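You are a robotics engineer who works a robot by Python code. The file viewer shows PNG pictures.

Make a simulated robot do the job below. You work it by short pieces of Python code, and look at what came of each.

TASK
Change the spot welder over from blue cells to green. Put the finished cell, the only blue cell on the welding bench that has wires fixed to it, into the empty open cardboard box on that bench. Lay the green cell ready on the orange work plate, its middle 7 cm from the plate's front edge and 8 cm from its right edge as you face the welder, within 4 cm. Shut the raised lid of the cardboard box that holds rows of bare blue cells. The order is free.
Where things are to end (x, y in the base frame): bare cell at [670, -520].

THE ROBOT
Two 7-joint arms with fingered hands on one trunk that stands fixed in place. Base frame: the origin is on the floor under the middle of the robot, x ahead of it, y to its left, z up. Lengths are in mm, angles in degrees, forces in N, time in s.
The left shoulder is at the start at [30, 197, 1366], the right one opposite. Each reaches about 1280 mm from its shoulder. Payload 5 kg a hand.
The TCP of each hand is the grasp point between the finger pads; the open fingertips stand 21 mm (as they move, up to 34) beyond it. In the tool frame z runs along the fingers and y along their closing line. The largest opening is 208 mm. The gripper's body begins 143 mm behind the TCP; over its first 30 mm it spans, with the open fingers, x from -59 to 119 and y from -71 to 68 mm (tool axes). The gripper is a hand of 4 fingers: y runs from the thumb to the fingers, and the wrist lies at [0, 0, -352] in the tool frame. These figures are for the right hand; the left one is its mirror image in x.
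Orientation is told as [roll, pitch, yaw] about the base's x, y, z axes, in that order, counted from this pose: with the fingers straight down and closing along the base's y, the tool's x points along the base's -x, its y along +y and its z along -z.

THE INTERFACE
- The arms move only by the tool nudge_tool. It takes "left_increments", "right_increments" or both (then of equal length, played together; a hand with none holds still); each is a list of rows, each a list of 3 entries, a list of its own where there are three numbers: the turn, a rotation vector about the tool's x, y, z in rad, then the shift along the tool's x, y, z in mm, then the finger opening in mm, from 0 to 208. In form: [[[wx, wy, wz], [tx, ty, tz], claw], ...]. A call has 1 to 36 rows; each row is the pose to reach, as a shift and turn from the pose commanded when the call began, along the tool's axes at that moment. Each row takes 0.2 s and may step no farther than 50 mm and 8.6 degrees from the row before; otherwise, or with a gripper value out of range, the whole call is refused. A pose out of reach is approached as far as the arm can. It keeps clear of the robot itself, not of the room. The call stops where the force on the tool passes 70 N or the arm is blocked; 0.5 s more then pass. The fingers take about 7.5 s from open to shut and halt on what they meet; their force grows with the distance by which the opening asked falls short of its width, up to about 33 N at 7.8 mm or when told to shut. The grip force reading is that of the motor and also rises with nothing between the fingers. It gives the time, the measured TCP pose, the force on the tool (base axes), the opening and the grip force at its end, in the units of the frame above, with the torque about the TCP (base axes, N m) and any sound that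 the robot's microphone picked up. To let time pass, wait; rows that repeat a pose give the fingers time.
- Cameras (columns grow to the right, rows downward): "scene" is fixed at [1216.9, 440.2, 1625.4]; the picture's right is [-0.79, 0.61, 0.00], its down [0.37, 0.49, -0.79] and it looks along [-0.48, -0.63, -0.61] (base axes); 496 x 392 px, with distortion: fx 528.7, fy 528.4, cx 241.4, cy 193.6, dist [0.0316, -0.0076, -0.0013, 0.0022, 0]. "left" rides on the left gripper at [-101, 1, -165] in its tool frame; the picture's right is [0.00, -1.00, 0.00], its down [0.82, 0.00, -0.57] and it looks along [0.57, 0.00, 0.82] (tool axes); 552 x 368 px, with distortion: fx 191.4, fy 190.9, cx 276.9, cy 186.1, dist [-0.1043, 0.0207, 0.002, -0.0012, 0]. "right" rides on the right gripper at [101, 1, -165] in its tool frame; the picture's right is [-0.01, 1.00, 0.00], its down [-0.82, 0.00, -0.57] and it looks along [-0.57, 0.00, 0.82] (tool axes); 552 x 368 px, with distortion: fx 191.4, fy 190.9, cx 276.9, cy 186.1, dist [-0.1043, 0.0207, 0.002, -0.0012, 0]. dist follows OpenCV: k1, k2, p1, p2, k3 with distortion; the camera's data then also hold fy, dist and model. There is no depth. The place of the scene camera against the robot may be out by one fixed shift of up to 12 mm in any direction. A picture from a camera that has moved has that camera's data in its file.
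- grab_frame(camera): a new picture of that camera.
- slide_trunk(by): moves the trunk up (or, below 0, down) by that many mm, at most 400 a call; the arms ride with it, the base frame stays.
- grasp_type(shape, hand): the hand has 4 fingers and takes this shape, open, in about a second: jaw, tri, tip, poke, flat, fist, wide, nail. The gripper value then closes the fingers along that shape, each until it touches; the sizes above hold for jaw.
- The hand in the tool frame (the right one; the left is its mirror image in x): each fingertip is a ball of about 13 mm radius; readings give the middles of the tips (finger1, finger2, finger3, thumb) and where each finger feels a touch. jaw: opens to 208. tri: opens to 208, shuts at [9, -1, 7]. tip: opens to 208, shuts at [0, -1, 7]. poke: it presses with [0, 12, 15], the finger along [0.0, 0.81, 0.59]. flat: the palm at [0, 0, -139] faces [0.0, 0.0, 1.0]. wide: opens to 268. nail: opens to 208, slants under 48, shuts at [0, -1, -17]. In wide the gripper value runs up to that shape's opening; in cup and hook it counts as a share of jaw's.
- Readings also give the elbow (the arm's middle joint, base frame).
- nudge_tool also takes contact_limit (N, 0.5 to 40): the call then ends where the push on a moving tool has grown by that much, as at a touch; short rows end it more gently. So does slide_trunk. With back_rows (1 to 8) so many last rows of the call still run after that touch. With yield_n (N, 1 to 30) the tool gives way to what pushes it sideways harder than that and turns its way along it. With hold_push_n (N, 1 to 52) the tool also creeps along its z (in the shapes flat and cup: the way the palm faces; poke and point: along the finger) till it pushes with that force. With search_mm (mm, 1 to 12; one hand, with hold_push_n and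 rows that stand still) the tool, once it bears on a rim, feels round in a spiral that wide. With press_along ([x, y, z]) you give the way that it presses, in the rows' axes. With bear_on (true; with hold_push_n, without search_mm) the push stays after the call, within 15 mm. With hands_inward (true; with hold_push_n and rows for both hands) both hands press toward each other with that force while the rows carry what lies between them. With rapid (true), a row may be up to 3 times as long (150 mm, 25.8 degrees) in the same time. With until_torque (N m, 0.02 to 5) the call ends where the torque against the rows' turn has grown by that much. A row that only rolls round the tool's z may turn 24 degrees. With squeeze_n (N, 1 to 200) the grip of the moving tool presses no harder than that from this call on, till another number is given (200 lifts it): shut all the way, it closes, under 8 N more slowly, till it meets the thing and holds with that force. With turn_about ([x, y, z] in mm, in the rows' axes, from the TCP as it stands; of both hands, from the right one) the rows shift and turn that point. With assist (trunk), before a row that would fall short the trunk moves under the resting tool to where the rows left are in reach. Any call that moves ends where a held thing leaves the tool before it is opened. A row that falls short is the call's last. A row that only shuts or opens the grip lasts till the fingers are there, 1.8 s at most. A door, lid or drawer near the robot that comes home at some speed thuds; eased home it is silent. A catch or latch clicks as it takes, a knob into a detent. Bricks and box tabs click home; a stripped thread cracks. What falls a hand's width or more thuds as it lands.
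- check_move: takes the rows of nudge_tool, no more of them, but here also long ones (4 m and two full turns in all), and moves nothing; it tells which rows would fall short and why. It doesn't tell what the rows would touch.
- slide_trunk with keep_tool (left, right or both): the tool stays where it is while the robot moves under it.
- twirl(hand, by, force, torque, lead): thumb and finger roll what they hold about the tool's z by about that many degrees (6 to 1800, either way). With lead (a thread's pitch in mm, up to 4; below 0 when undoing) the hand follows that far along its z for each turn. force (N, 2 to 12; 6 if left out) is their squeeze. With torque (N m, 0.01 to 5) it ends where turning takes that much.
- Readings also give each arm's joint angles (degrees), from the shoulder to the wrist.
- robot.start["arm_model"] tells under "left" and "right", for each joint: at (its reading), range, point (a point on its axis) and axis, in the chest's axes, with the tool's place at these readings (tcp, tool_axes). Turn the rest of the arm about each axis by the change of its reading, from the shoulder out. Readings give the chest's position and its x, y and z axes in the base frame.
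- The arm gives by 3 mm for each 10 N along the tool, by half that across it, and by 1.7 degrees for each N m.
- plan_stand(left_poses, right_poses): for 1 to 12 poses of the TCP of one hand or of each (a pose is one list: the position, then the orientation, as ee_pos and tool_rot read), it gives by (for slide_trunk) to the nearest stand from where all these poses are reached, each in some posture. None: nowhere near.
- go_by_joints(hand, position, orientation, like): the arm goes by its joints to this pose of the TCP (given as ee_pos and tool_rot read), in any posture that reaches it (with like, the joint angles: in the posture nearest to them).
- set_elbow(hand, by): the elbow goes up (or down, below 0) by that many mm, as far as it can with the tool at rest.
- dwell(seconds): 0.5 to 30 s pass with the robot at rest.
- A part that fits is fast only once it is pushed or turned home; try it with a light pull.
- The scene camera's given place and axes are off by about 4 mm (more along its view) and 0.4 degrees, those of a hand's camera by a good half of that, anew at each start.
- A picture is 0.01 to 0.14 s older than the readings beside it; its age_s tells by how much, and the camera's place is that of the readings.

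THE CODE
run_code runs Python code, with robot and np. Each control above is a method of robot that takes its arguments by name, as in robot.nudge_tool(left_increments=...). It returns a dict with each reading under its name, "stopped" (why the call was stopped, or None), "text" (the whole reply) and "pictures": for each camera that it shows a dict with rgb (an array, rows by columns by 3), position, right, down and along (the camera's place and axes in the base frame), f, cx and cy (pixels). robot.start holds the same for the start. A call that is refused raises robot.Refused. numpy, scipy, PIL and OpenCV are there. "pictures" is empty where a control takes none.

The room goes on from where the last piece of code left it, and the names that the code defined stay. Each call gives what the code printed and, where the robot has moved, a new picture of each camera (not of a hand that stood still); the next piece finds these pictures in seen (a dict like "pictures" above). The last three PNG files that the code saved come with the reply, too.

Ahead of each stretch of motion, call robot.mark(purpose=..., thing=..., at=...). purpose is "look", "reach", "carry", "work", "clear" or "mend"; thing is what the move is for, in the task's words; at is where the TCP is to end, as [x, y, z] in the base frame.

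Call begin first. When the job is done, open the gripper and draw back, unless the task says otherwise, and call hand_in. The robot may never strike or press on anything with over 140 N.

Request:
begin()

```text
The code runs in /workdir/runs/start0.
clock: 0.0
left_ee_pos: [750.8, -37.4, 1149.9]
left_tool_rot: [0.1, 0.1, -0.1]
left_force: [-0.1, -0.3, 0.8]
left_torque: [0.0, -0.01, -0.04]
left_gripper_width: 207.7
left_finger_force: 0.1
left_shape: jaw
left_fingertips: [[-37.4, 116.9, 7.7], [0.3, 116.1, 7.2], [37.1, 117.7, 8.1], [-0.2, -120.2, 5.8]]
left_joint angles: [-27.2, 48.8, -11.1, 78.8, -12.2, 60.1, 116.0]
left_elbow: [379.3, 133.2, 1687.3]
right_ee_pos: [629.1, -558.0, 1095.7]
right_tool_rot: [0.1, 0.0, 0.0]
right_force: [-0.3, 0.0, -0.9]
right_torque: [-0.03, 0.02, -0.03]
right_gripper_width: 208.2
right_finger_force: 0.1
right_shape: jaw
right_fingertips: [[36.6, 115.6, 8.9], [-0.3, 116.6, 9.1], [-36.7, 115.9, 8.3], [-0.5, -118.8, 5.5]]
right_joint angles: [19.4, 29.2, -11.1, 92.8, -16.0, 49.6, -109.2]
right_elbow: [280.6, -424.3, 1707.4]
trunk travel left (down, up): [-218.0, 272.0]
chest position: [5.9, -2.0, 1364.6]
chest axes: [[1.0, -0.0002, -0.0042], [0.0002, 1.0, 0.0019], [0.0042, -0.002, 1.0]]
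at 0 s; pictures: scene, right, left
```

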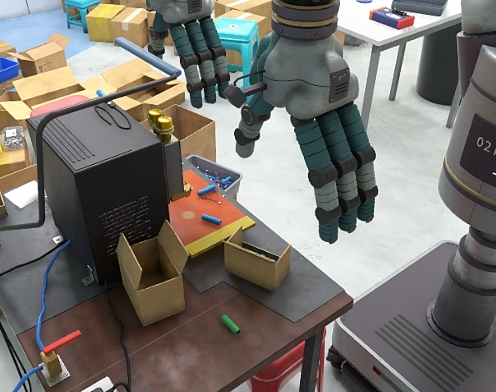

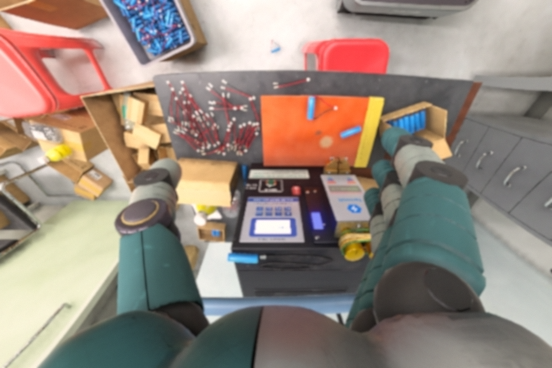

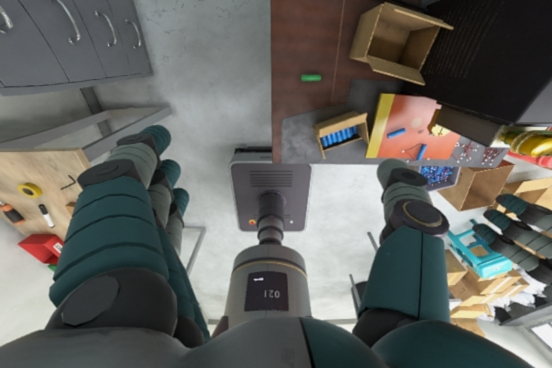

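```python
import cv2, numpy as np
from PIL import Image
np.set_printoptions(suppress=True, precision=3, linewidth=160)
S=robot.start
print(S.keys())
for k,v in S['pictures'].items():
    print(k,{a:(b if a!='rgb' else b.shape) for a,b in v.items()})
print(S['arm_model'])
def up(p,name,box=None,s=3):
    im=p['rgb'] if isinstance(p,dict) else p
    if box: im=im[box[1]:box[3],box[0]:box[2]]
    im=cv2.resize(np.ascontiguousarray(im),None,fx=s,fy=s,interpolation=cv2.INTER_CUBIC)
    Image.fromarray(im).save(name)
P0=S['pictures']
up(P0['scene'],'s.png',None,3);up(P0['right'],'r.png',None,3);up(P0['left'],'l.png',None,3)
```

```text
dict_keys(['stopped', 'text', 'clock', 'left_ee_pos', 'left_tool_rot', 'left_force', 'left_torque', 'left_gripper_width', 'left_finger_force', 'left_shape', 'left_fingertips', 'left_joint angles', 'left_elbow', 'right_ee_pos', 'right_tool_rot', 'right_force', 'right_torque', 'right_gripper_width', 'right_finger_force', 'right_shape', 'right_fingertips', 'right_joint angles', 'right_elbow', 'trunk travel left (down, up)', 'chest position', 'chest axes', 'pictures', 'arm_model'])
scene {'position': array([1216.9,  440.2, 1625.4]), 'right': array([-0.794,  0.607,  0.   ]), 'down': array([ 0.373,  0.487, -0.79 ]), 'along': array([-0.48 , -0.627, -0.614]), 'f': 528.7, 'cx': 241.4, 'cy': 193.6, 'fy': 528.4, 'dist': array([ 0.032, -0.008, -0.001,  0.002,  0.   ]), 'model': 'radial', 'age_s': 0.11, 'rgb': (392, 496, 3)}
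right {'position': array([ 528.1, -558.3, 1259.3]), 'right': array([0.004, 1.   , 0.001]), 'down': array([ 0.82 , -0.004,  0.572]), 'along': array([ 0.572, -0.001, -0.82 ]), 'f': 191.4, 'cx': 276.9, 'cy': 186.1, 'fy': 190.9, 'dist': array([-0.104,  0.021,  0.002, -0.001,  0.   ]), 'model': 'radial', 'age_s': 0.112, 'rgb': (368, 552, 3)}
left {'position': array([ 853.5,  -36.5, 1316.3]), 'right': array([ 0.004, -1.   , -0.001]), 'down': array([-0.82 , -0.004,  0.572]), 'along': array([-0.572, -0.002, -0.82 ]), 'f': 191.4, 'cx': 276.9, 'cy': 186.1, 'fy': 190.9, 'dist': array([-0.104,  0.021,  0.002, -0.001,  0.   ]), 'model': 'radial', 'age_s': 0.127, 'rgb': (368, 552, 3)}
{'left': {'at': [-27.16, 48.81, -11.11, 78.82, -12.2, 60.07, 116.03], 'range': [[-129.0, 129.0], [-84.0, 118.0], [-147.0, 147.0], [2.0, 147.0], [-164.0, 164.0], [-115.0, 115.0], [-172.0, 172.0]], 'point': [[24.9, 138.2, -165.6], [24.2, 199.5, 1.4], [119.9, 185.9, 107.6], [371.7, 137.9, 327.3], [504.9, 83.0, 294.5], [739.8, -31.7, 146.7], [740.3, -31.9, 76.7]], 'axis': [[-0.004, 0.3447, 0.9387], [0.4578, 0.8352, -0.3048], [-0.6664, 0.0954, -0.7395], [0.3358, 0.9239, -0.1834], [-0.7823, 0.382, 0.492], [0.4391, 0.8984, 0.0006], [-0.0074, 0.003, 1.0]], 'slides': [False, False, False, False, False, False, False], 'tcp': [742.4, -32.7, -205.4], 'tool_axes': [[-1.0, 0.0003, -0.0074], [0.0003, 1.0, -0.003], [0.0074, -0.003, -1.0]]}, 'right': {'at': [19.39, 29.21, -11.07, 92.77, -15.97, 49.58, -109.2], 'range': [[-129.0, 129.0], [-84.0, 118.0], [-147.0, 147.0], [2.0, 147.0], [-164.0, 164.0], [-115.0, 115.0], [-172.0, 172.0]], 'point': [[24.9, -133.5, -165.1], [24.2, -194.2, 2.2], [89.8, -258.8, 112.3], [275.1, -421.3, 343.1], [398.6, -476.9, 284.1], [616.0, -552.7, 91.2], [616.5, -552.9, 21.2]], 'axis': [[0.004,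 0.3411, -0.94], [0.3307, 0.8867, 0.3231], [0.4571, -0.45, 0.7671], [0.4831, 0.8498, 0.2107], [0.7238, -0.2523, -0.6422], [0.329, 0.9443, -0.0002], [0.0076, -0.0028, -1.0]], 'slides': [False, False, False, False, False, False, False], 'tcp': [618.6, -553.7, -260.9], 'tool_axes': [[-1.0, 0.0001, -0.0076], [0.0001, 1.0, -0.0028], [0.0076, -0.0028, -1.0]]}}
at 0 s; pictures: s.png, r.png, l.png
```

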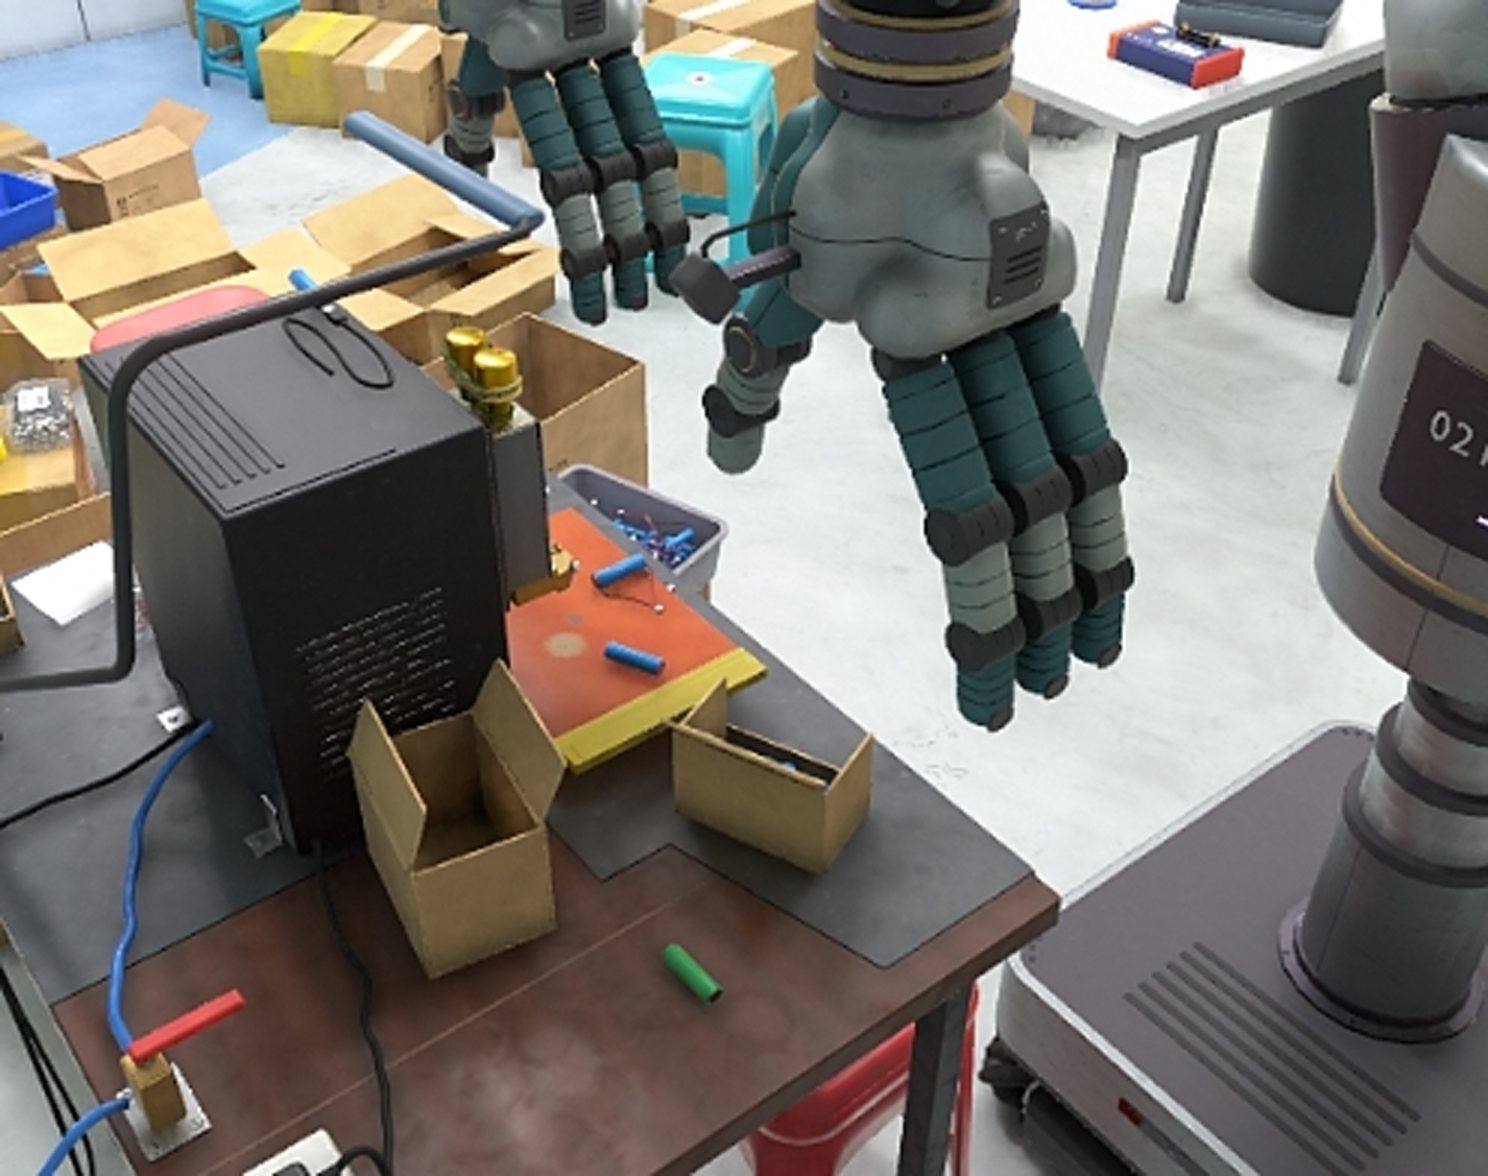

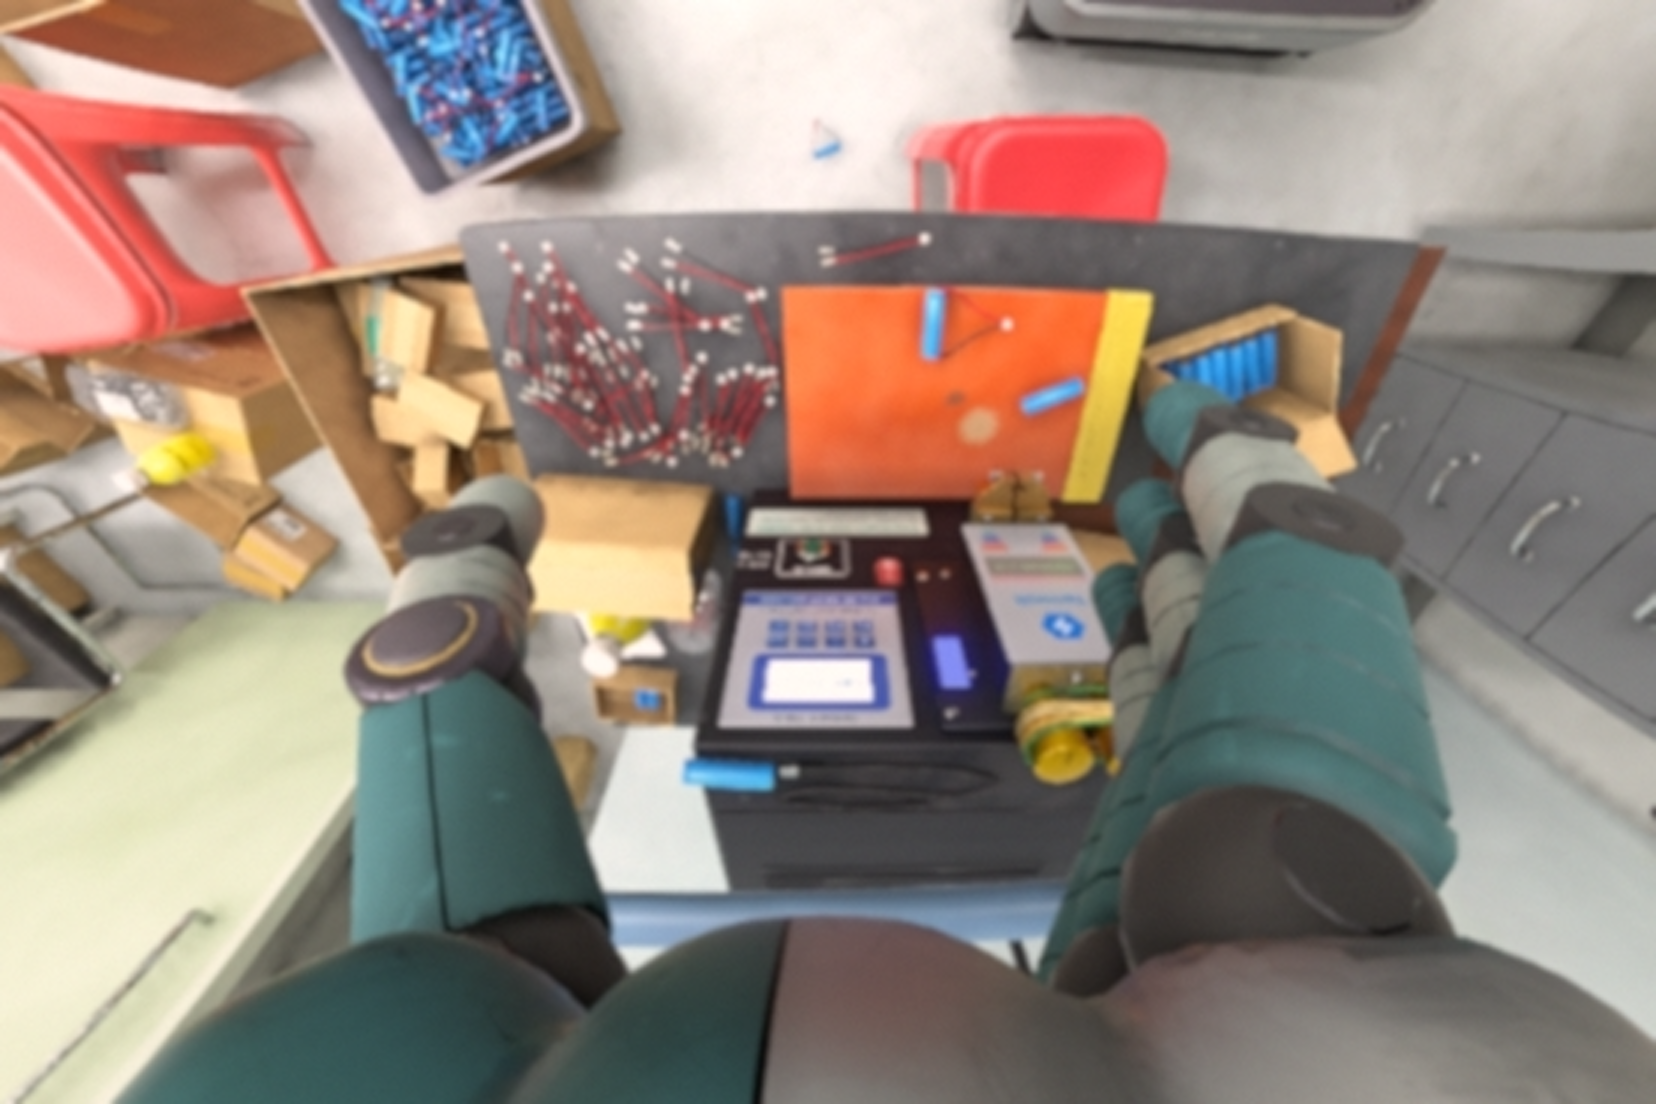

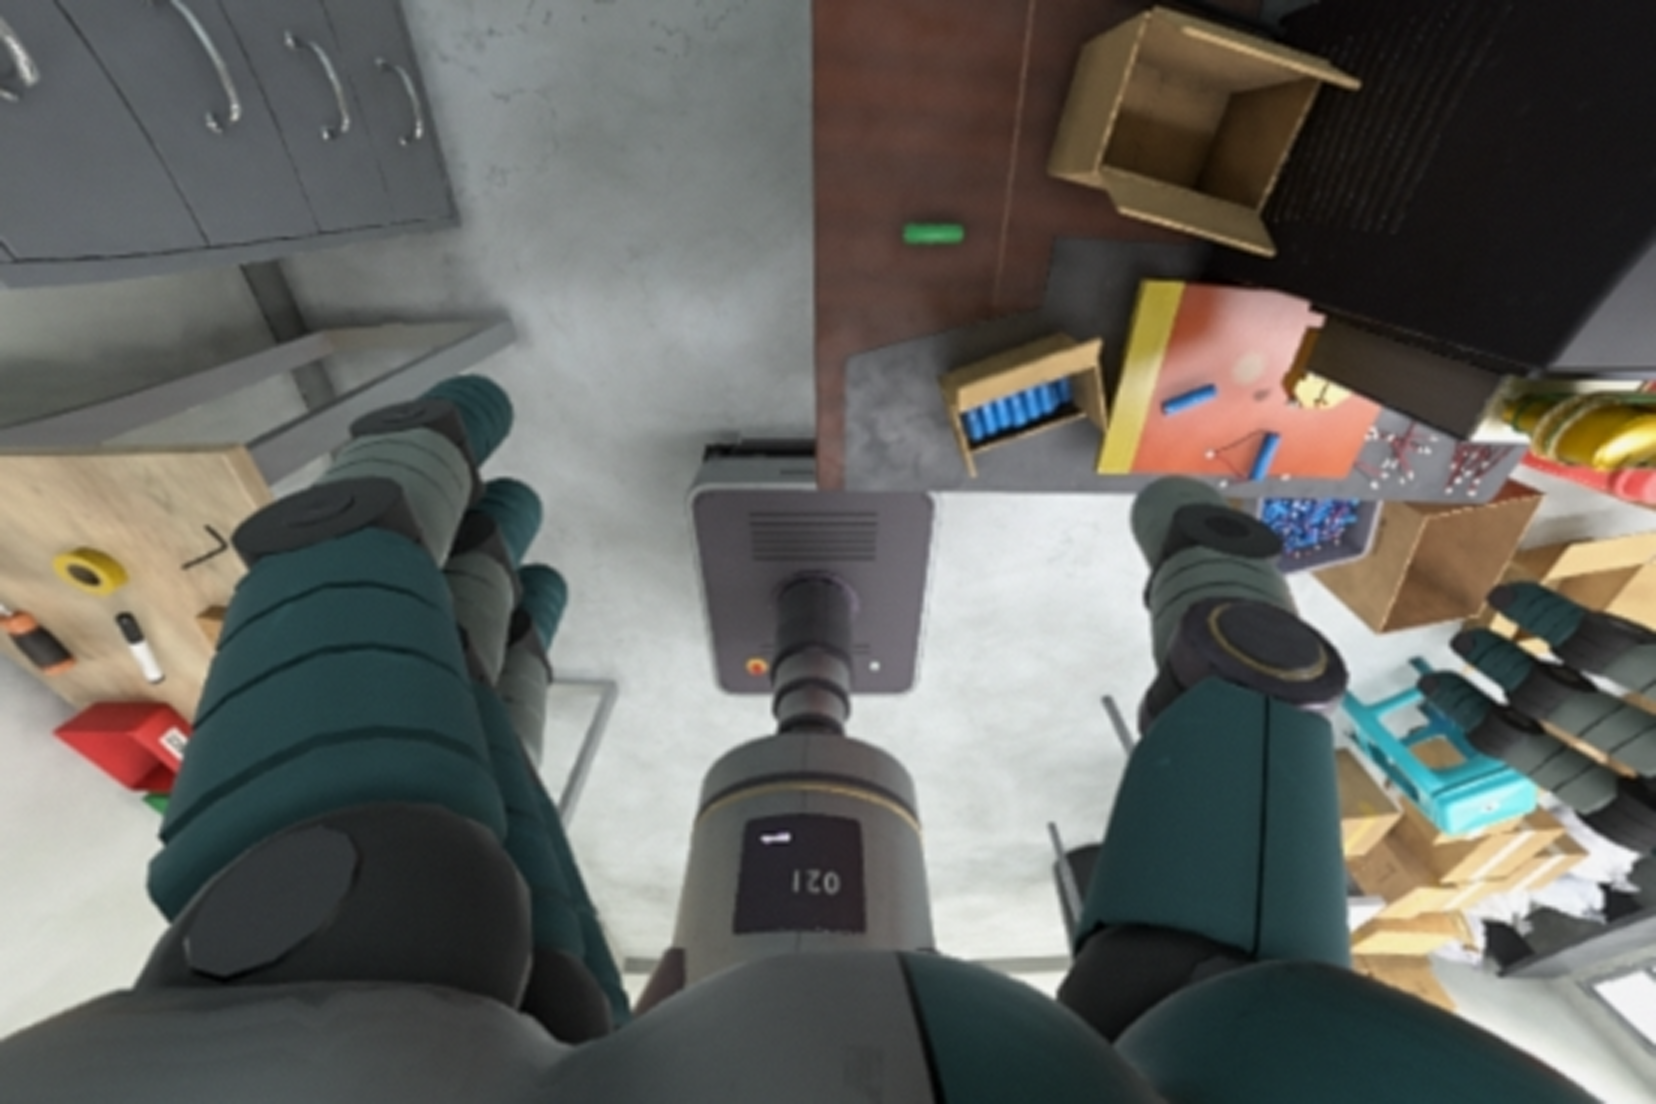

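```python
def grab(cam,n=4):
    ps=[robot.grab_frame(camera=cam) for _ in range(n)]
    p=dict(ps[-1]['pictures'][cam])
    p['rgb']=np.mean([q['pictures'][cam]['rgb'].astype(float) for q in ps],0).round().astype(np.uint8)
    return p
def Kof(p): return np.array([[p['f'],0,p['cx']],[0,p.get('fy',p['f']),p['cy']],[0,0,1.]])
def Rof(p):
    R=np.array([p['right'],p['down'],p['along']],float)
    U,_,Vt=np.linalg.svd(R); return U@Vt
def ray(p,uv):
    q=cv2.undistortPointsIter(np.array([[uv]],float),Kof(p),np.array(p['dist'],float),None,None,(3,100,1e-9))[0,0]
    d=Rof(p).T@np.array([q[0],q[1],1.]); return np.array(p['position'],float),d/np.linalg.norm(d)
def onz(p,uv,z):
    o,d=ray(p,uv); return o+d*(z-o[2])/d[2]
def proj(p,X):
    X=np.atleast_2d(np.array(X,float)); c=(X-np.array(p['position']))@Rof(p).T
    return cv2.projectPoints(c,np.zeros(3),np.zeros(3),Kof(p),np.array(p['dist'],float))[0][:,0]
def tri(*obs):
    A=np.zeros((3,3));b=np.zeros(3);rs=[]
    for p,uv in obs:
        o,d=ray(p,uv);M=np.eye(3)-np.outer(d,d);A+=M;b+=M@o;rs.append((o,M))
    X=np.linalg.solve(A,b); return X,[round(float(np.linalg.norm(M@(X-o))),1) for o,M in rs]
def zoom(p,name,box,s=8,pts=None,step=10,gamma=1.0):
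    im=p['rgb'][box[1]:box[3],box[0]:box[2]]
    im=(255*(im/255.)**gamma).astype(np.uint8)
    im=cv2.resize(np.ascontiguousarray(im),None,fx=s,fy=s,interpolation=cv2.INTER_CUBIC)
    for u in range((box[0]//step+1)*step,box[2],step):
        x=int((u-box[0]+.5)*s); cv2.line(im,(x,0),(x,8),(255,255,0),1); cv2.putText(im,str(u),(x-12,20),0,.4,(255,255,0),1)
        for v in range((box[1]//step+1)*step,box[3],step):
            cv2.circle(im,(x,int((v-box[1]+.5)*s)),1,(255,255,255),-1)
    for v in range((box[1]//step+1)*step,box[3],step):
        y=int((v-box[1]+.5)*s); cv2.line(im,(0,y),(8,y),(255,255,0),1); cv2.putText(im,str(v),(10,y+4),0,.4,(255,255,0),1)
    if pts is not None:
        for uv in proj(p,pts):
            cv2.drawMarker(im,(int((uv[0]-box[0]+.5)*s),int((uv[1]-box[1]+.5)*s)),(255,0,255),cv2.MARKER_CROSS,10,1)
    Image.fromarray(im).save(name)
A={c:grab(c,6) for c in ['scene','left','right']}
for c in A: print(c,A[c]['position'],A[c]['along'])
zoom(A['scene'],'s.png',(150,155,310,305),8)
zoom(A['left'],'l.png',(290,60,480,175),8)
zoom(A['right'],'r.png',(250,65,470,180),7)
```

```text
scene [1216.9  440.2 1625.4] [-0.48  -0.627 -0.614]
left [ 853.5  -36.5 1316.3] [-0.572 -0.002 -0.82 ]
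right [ 528.1 -558.3 1259.3] [ 0.572 -0.001 -0.82 ]
at 0 s; pictures: s.png, l.png, r.png
```

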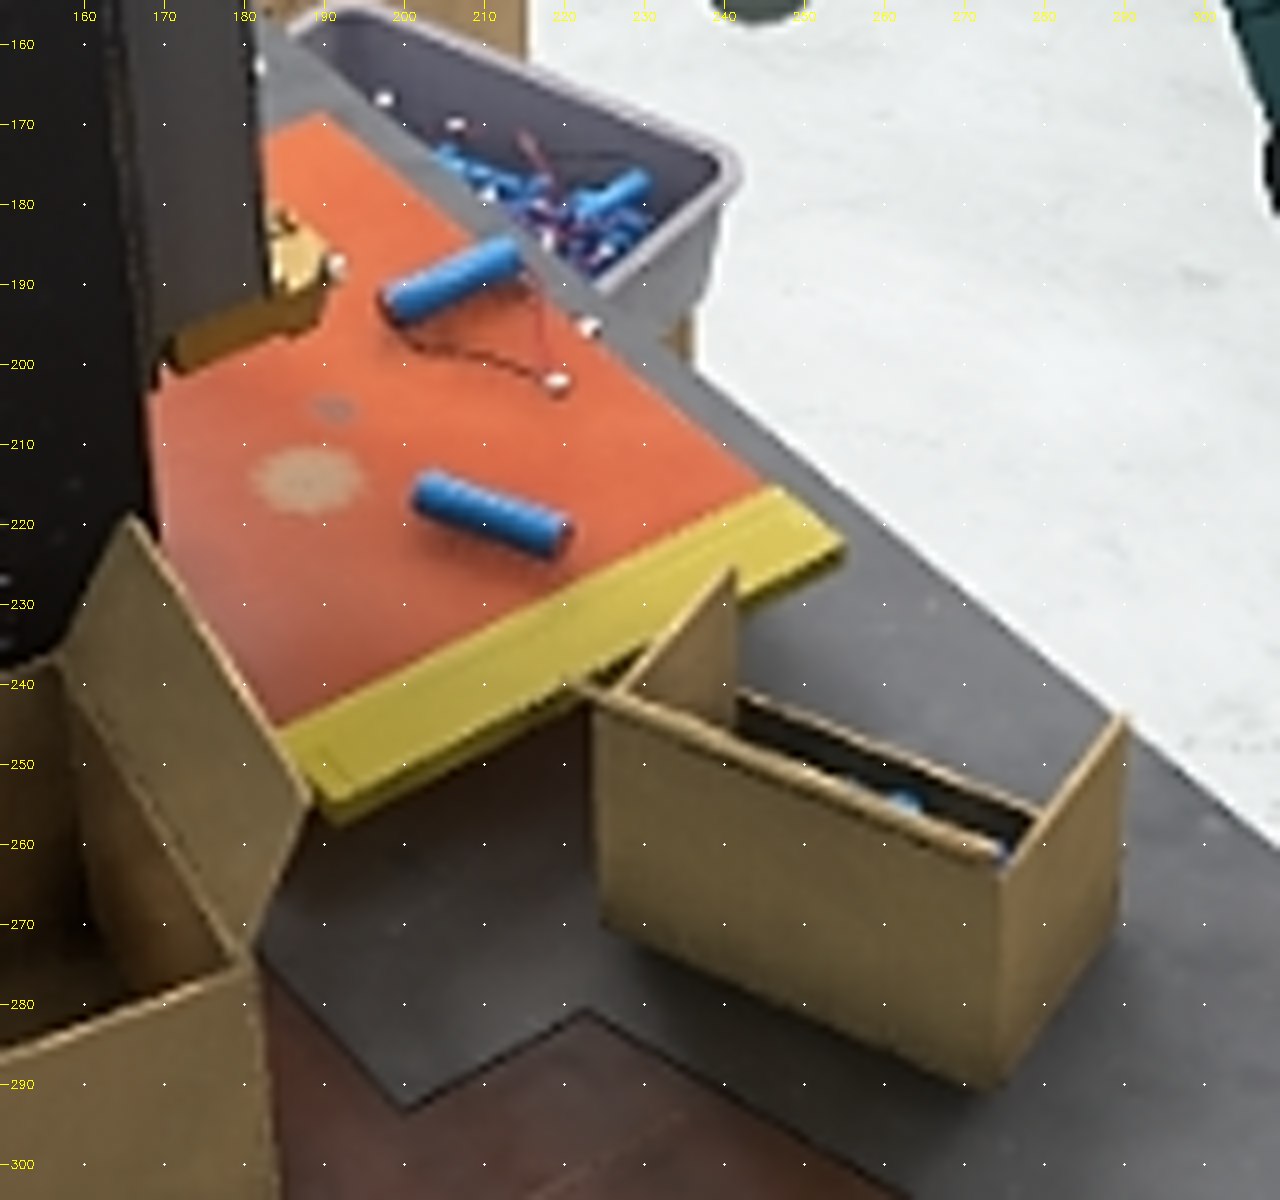

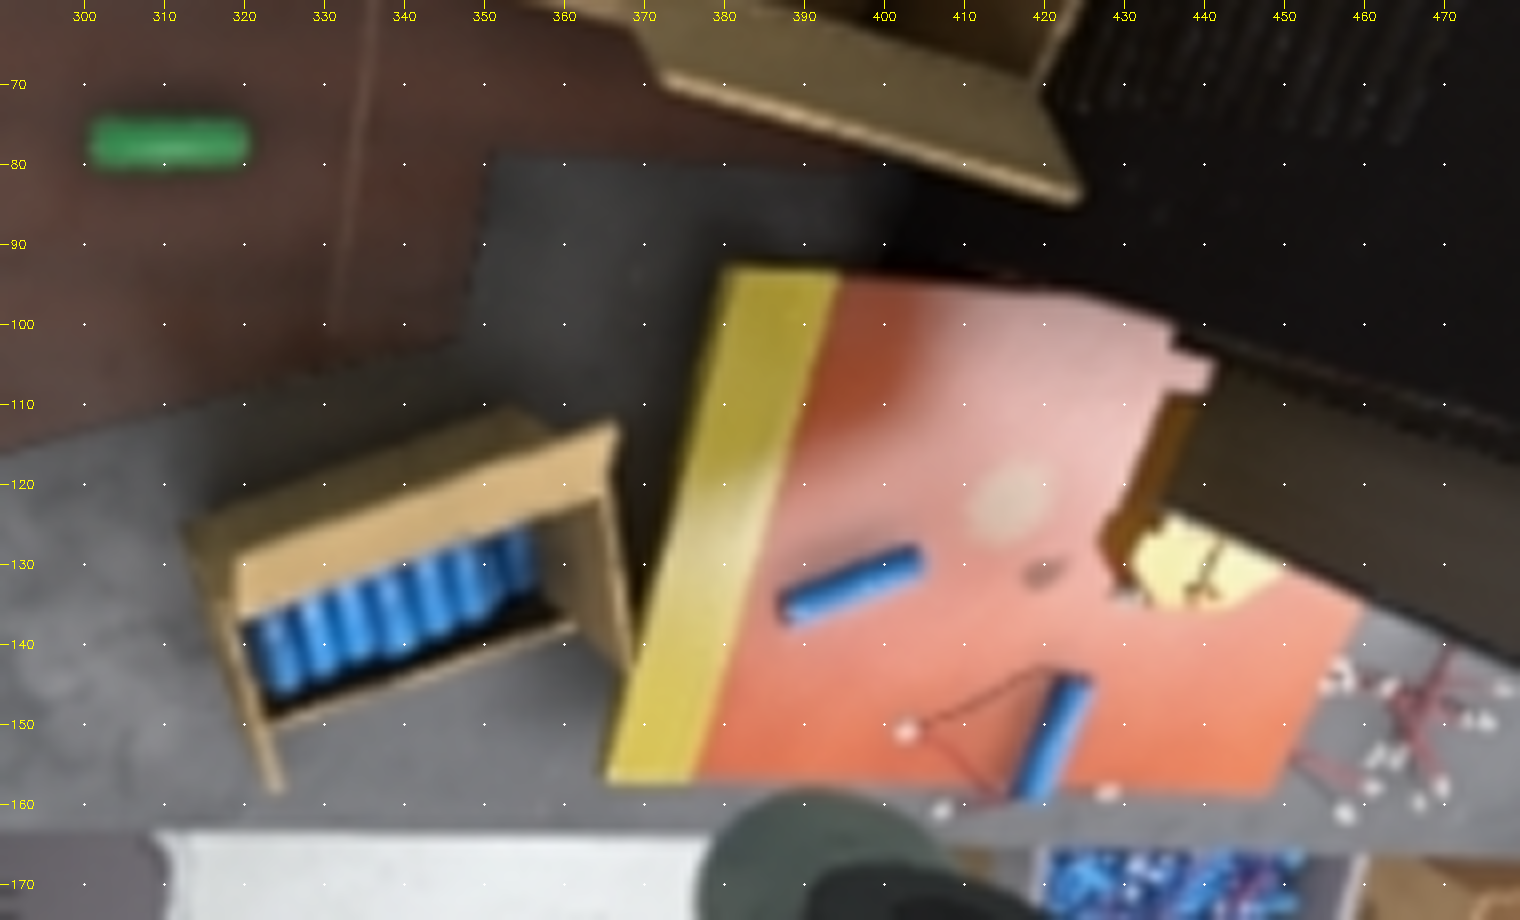

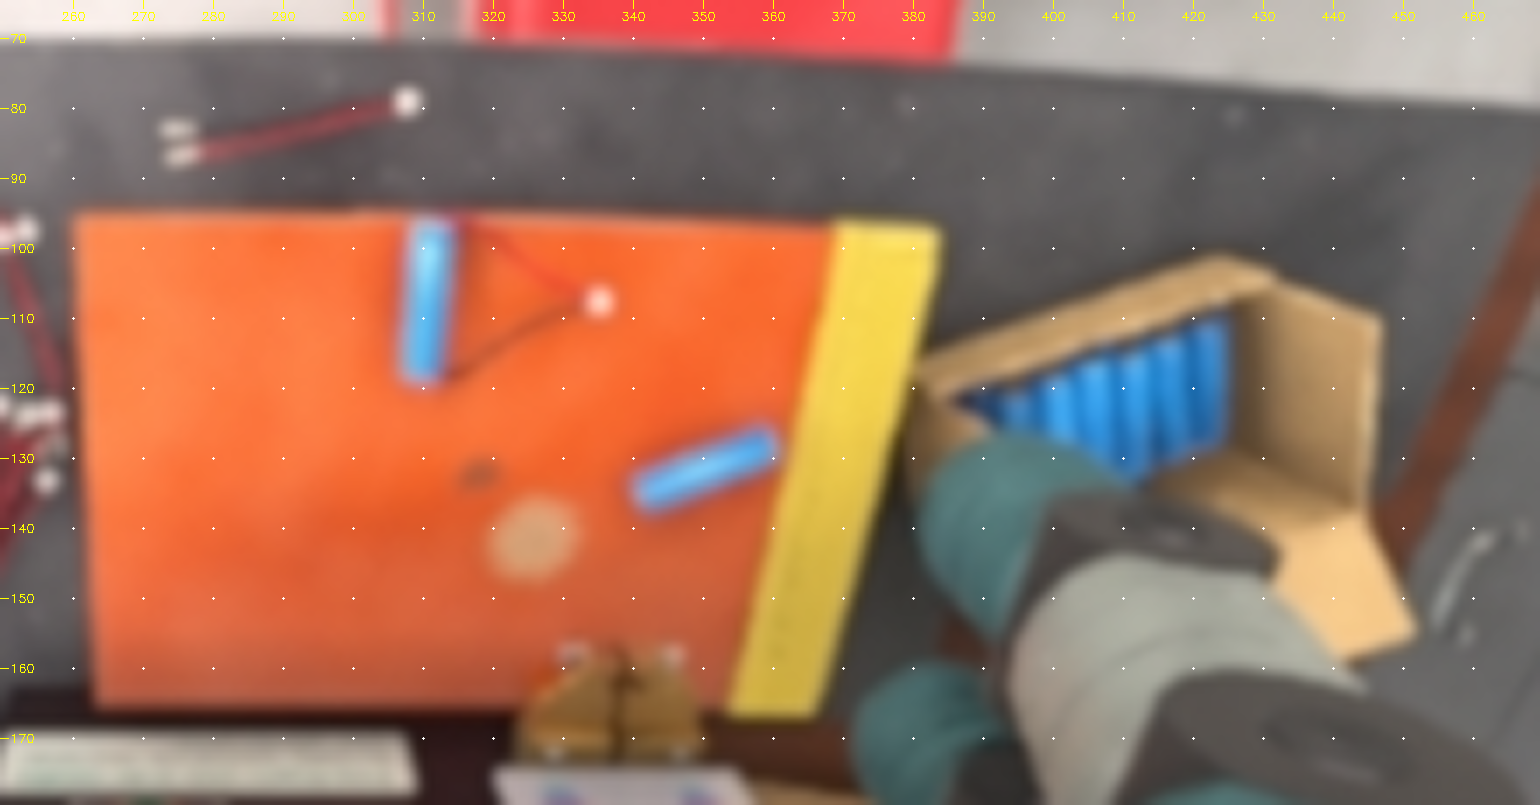

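```python
s,l,r=A['scene'],A['left'],A['right']
F={
'plate FR':[(s,(189.3,168.3)),(l,(448,158.8)),(r,(260,95.3))],
'plate FL orange':[(s,(246.3,215.2)),(l,(376,157.2)),(r,(368.7,96.8))],
'plate FL yellow':[(s,(255.3,222.3)),(l,(365.2,157.3)),(r,(384,97.6))],
'plate BL yellow':[(s,(191.5,254.5)),(l,(380.3,92.8)),(r,(365.8,166.8))],
'plug':[(s,(219,202)),(l,(402.7,151)),(r,(335.2,107.6))],
'spot':[(s,(188,214.6)),(l,(416,122.3)),(r,(325.7,141.5))],
'spot2':[(s,(191.3,205.6)),(l,(419.8,131)),(r,(317.8,132.4))],
'wired mid':[(s,(206.3,189.3)),(l,(421,151.7)),(r,(310.5,107.7))],
'wired front':[(s,(214,186)),(l,(418,159)),(r,(311.3,96.5))],
'wired back':[(s,(198.3,192.7)),(l,(424,144.3)),(r,(309.6,119))],
'bare mid':[(s,(211,218.8)),(l,(396,132.8)),(r,(350.3,131.3))],
'green':[(s,(230.7,323.9)),(l,(310.7,77.4))],
'box side L top front':[(s,(290,243.7)),(l,(324,158.5)),(r,(447,110))],
'box side L top back':[(s,(274.8,263.5)),(l,(318.5,136.5)),(r,(444.5,138))],
'box side R top front':[(s,(241,225.5)),(l,(368.5,144))],
'box side R top back':[(s,(226,241.5)),(l,(365.3,121))],
'flap tip L':[(s,(272,261.5)),(l,(319,129.5)),(r,(452,155))],
'flap tip R':[(s,(220.5,239.5)),(l,(366.5,112.3))],
'back bottom L':[(s,(273.5,291)),(l,(312.3,125))],
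'back bottom R':[(s,(224.7,270)),(l,(353.5,110))],
'front rim R':[(s,(242,241)),(l,(361,137.5))],
'front rim L':[(l,(323,150)),(r,(431.5,104))],
}
X={}
for k,o in F.items():
    X[k],e=tri(*o); print(k,X[k].round(1),e)
zoom(A['scene'],'s.png',(210,215,300,300),14)
zoom(A['left'],'l.png',(305,100,380,165),16)
zoom(A['right'],'r.png',(370,90,460,170),14)
```

```text
plate FR [ 602.5 -598.3  787.8] [4.0, 4.4, 1.8]
plate FL orange [ 600.9 -343.6  788.5] [4.0, 4.0, 1.4]
plate FL yellow [ 601.  -307.1  790.9] [4.4, 4.1, 2.0]
plate BL yellow [ 787.6 -305.2  791.1] [1.2, 1.4, 0.6]
plug [ 627.2 -421.6  793.3] [4.1, 4.2, 1.3]
spot [ 715.  -432.6  789.1] [3.7, 4.3, 1.5]
spot2 [ 690.1 -455.7  789.6] [3.1, 3.5, 1.0]
wired mid [ 627.5 -480.7  797.4] [3.5, 3.9, 0.8]
wired front [ 602.5 -480.9  797.1] [3.9, 4.3, 1.0]
wired back [ 652.9 -480.2  798.2] [3.3, 3.5, 0.7]
bare mid [ 683.9 -376.2  797.6] [3.7, 4.0, 2.0]
green [ 811.6 -127.   743.7] [0.4, 0.4]
box side L top front [ 614.1 -168.   831.4] [4.9, 3.1, 3.1]
box side L top back [ 680.1 -143.   832.4] [5.2, 4.7, 2.7]
box side R top front [ 646.8 -305.3  800.9] [1.0, 1.0]
box side R top back [ 716.1 -272.3  813.2] [0.4, 0.4]
flap tip L [ 707.8 -131.4  865.1] [6.9, 6.8, 2.8]
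flap tip R [ 747.2 -250.5  853.2] [1.7, 1.7]
back bottom L [ 679.1 -145.2  737.6] [0.7, 0.7]
back bottom R [ 726.5 -265.   734.6] [0.1, 0.1]
front rim R [ 650.5 -297.1  759.3] [0.7, 0.7]
front rim L [ 612.8 -174.6  784.6] [4.1, 4.1]
at 0 s; pictures: s.png, l.png, r.png
```

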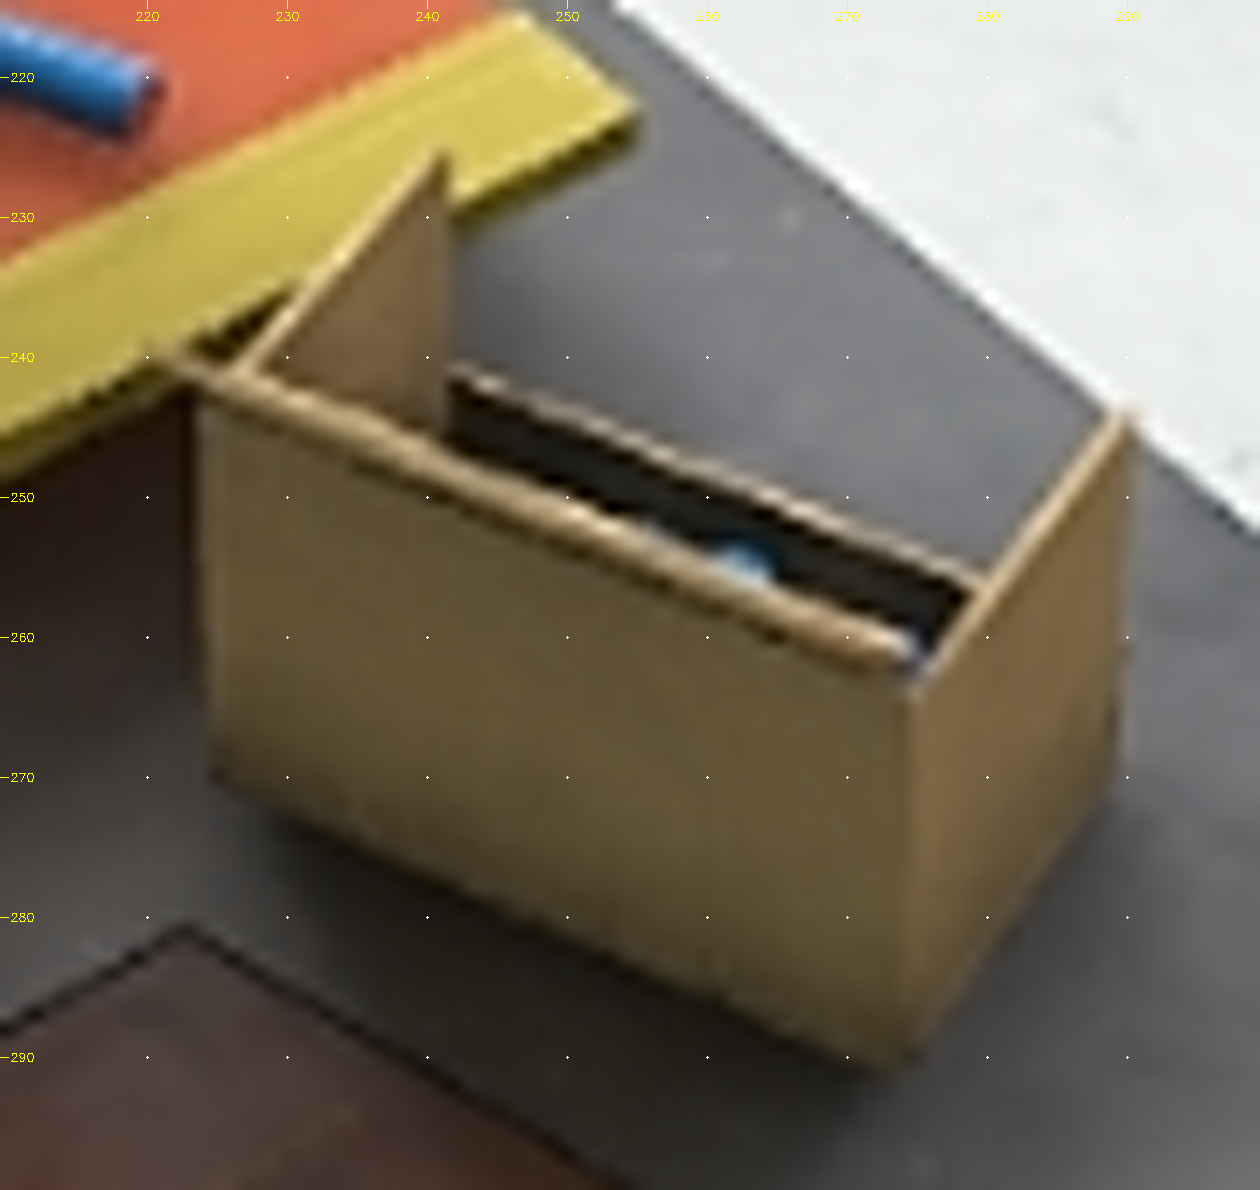

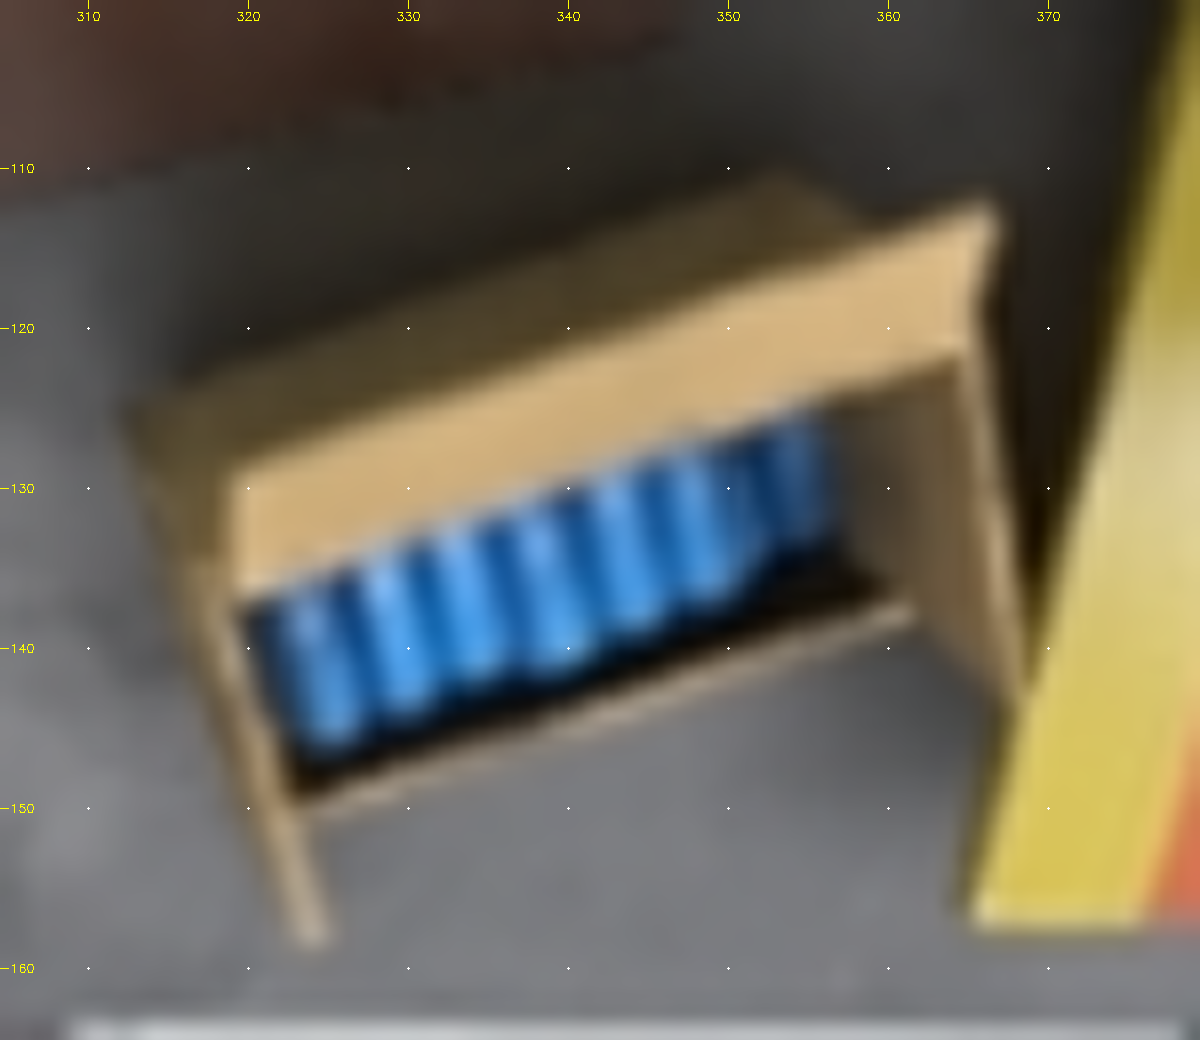

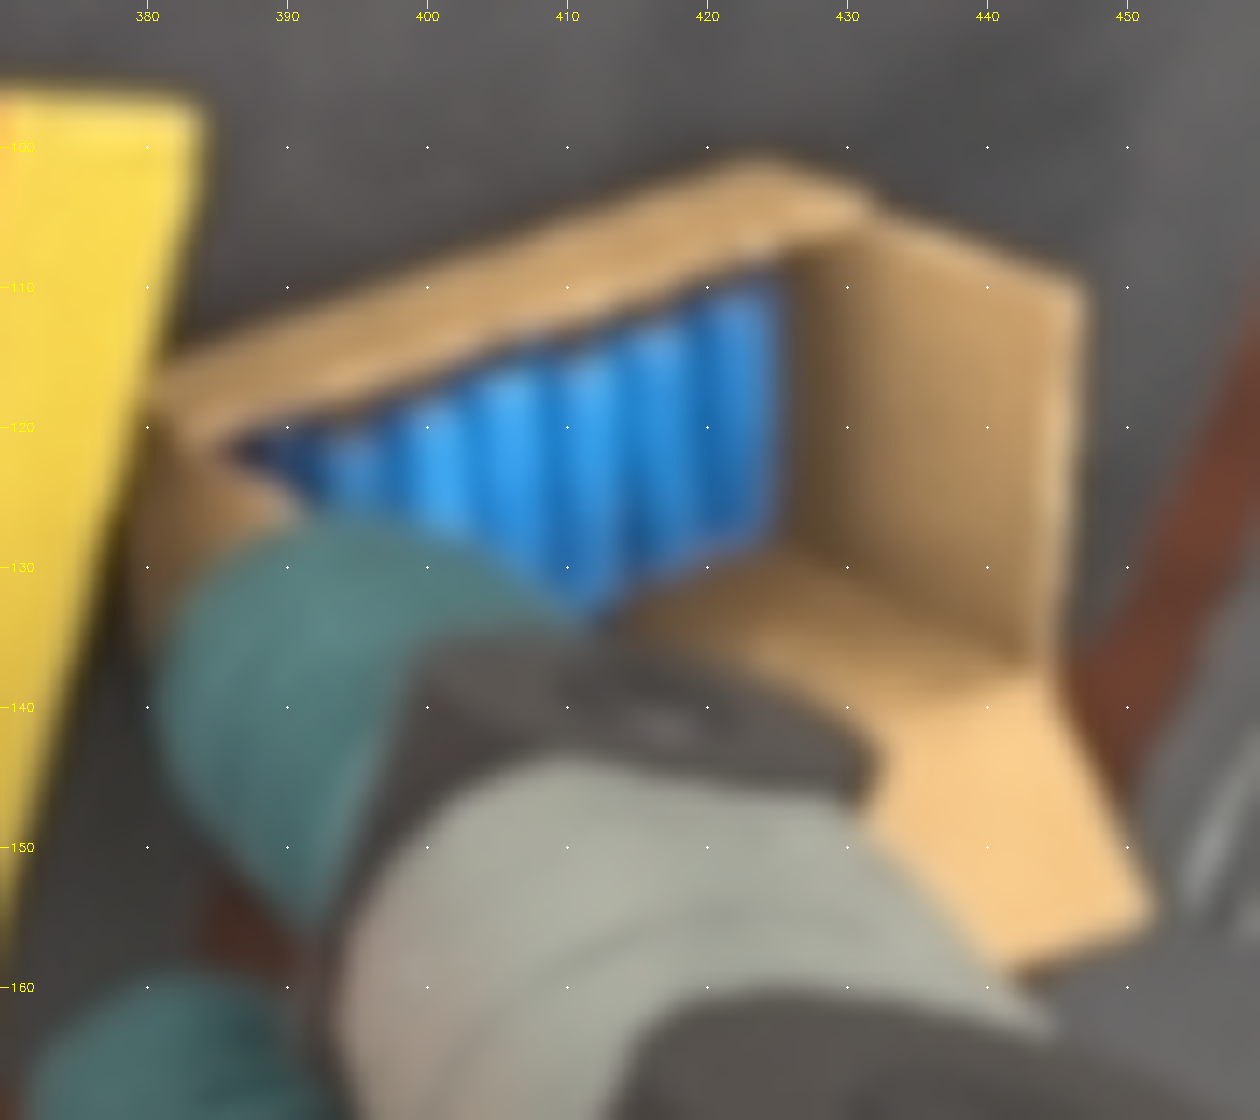

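```python
zoom(A['scene'],'s.png',(100,210,260,345),9,gamma=.7)
zoom(A['left'],'l.png',(335,0,470,100),10,gamma=.7)
zoom(A['scene'],'s2.png',(90,20,390,260),5,step=20)
```

```text
at 0 s; pictures: s.png, l.png, s2.png
```

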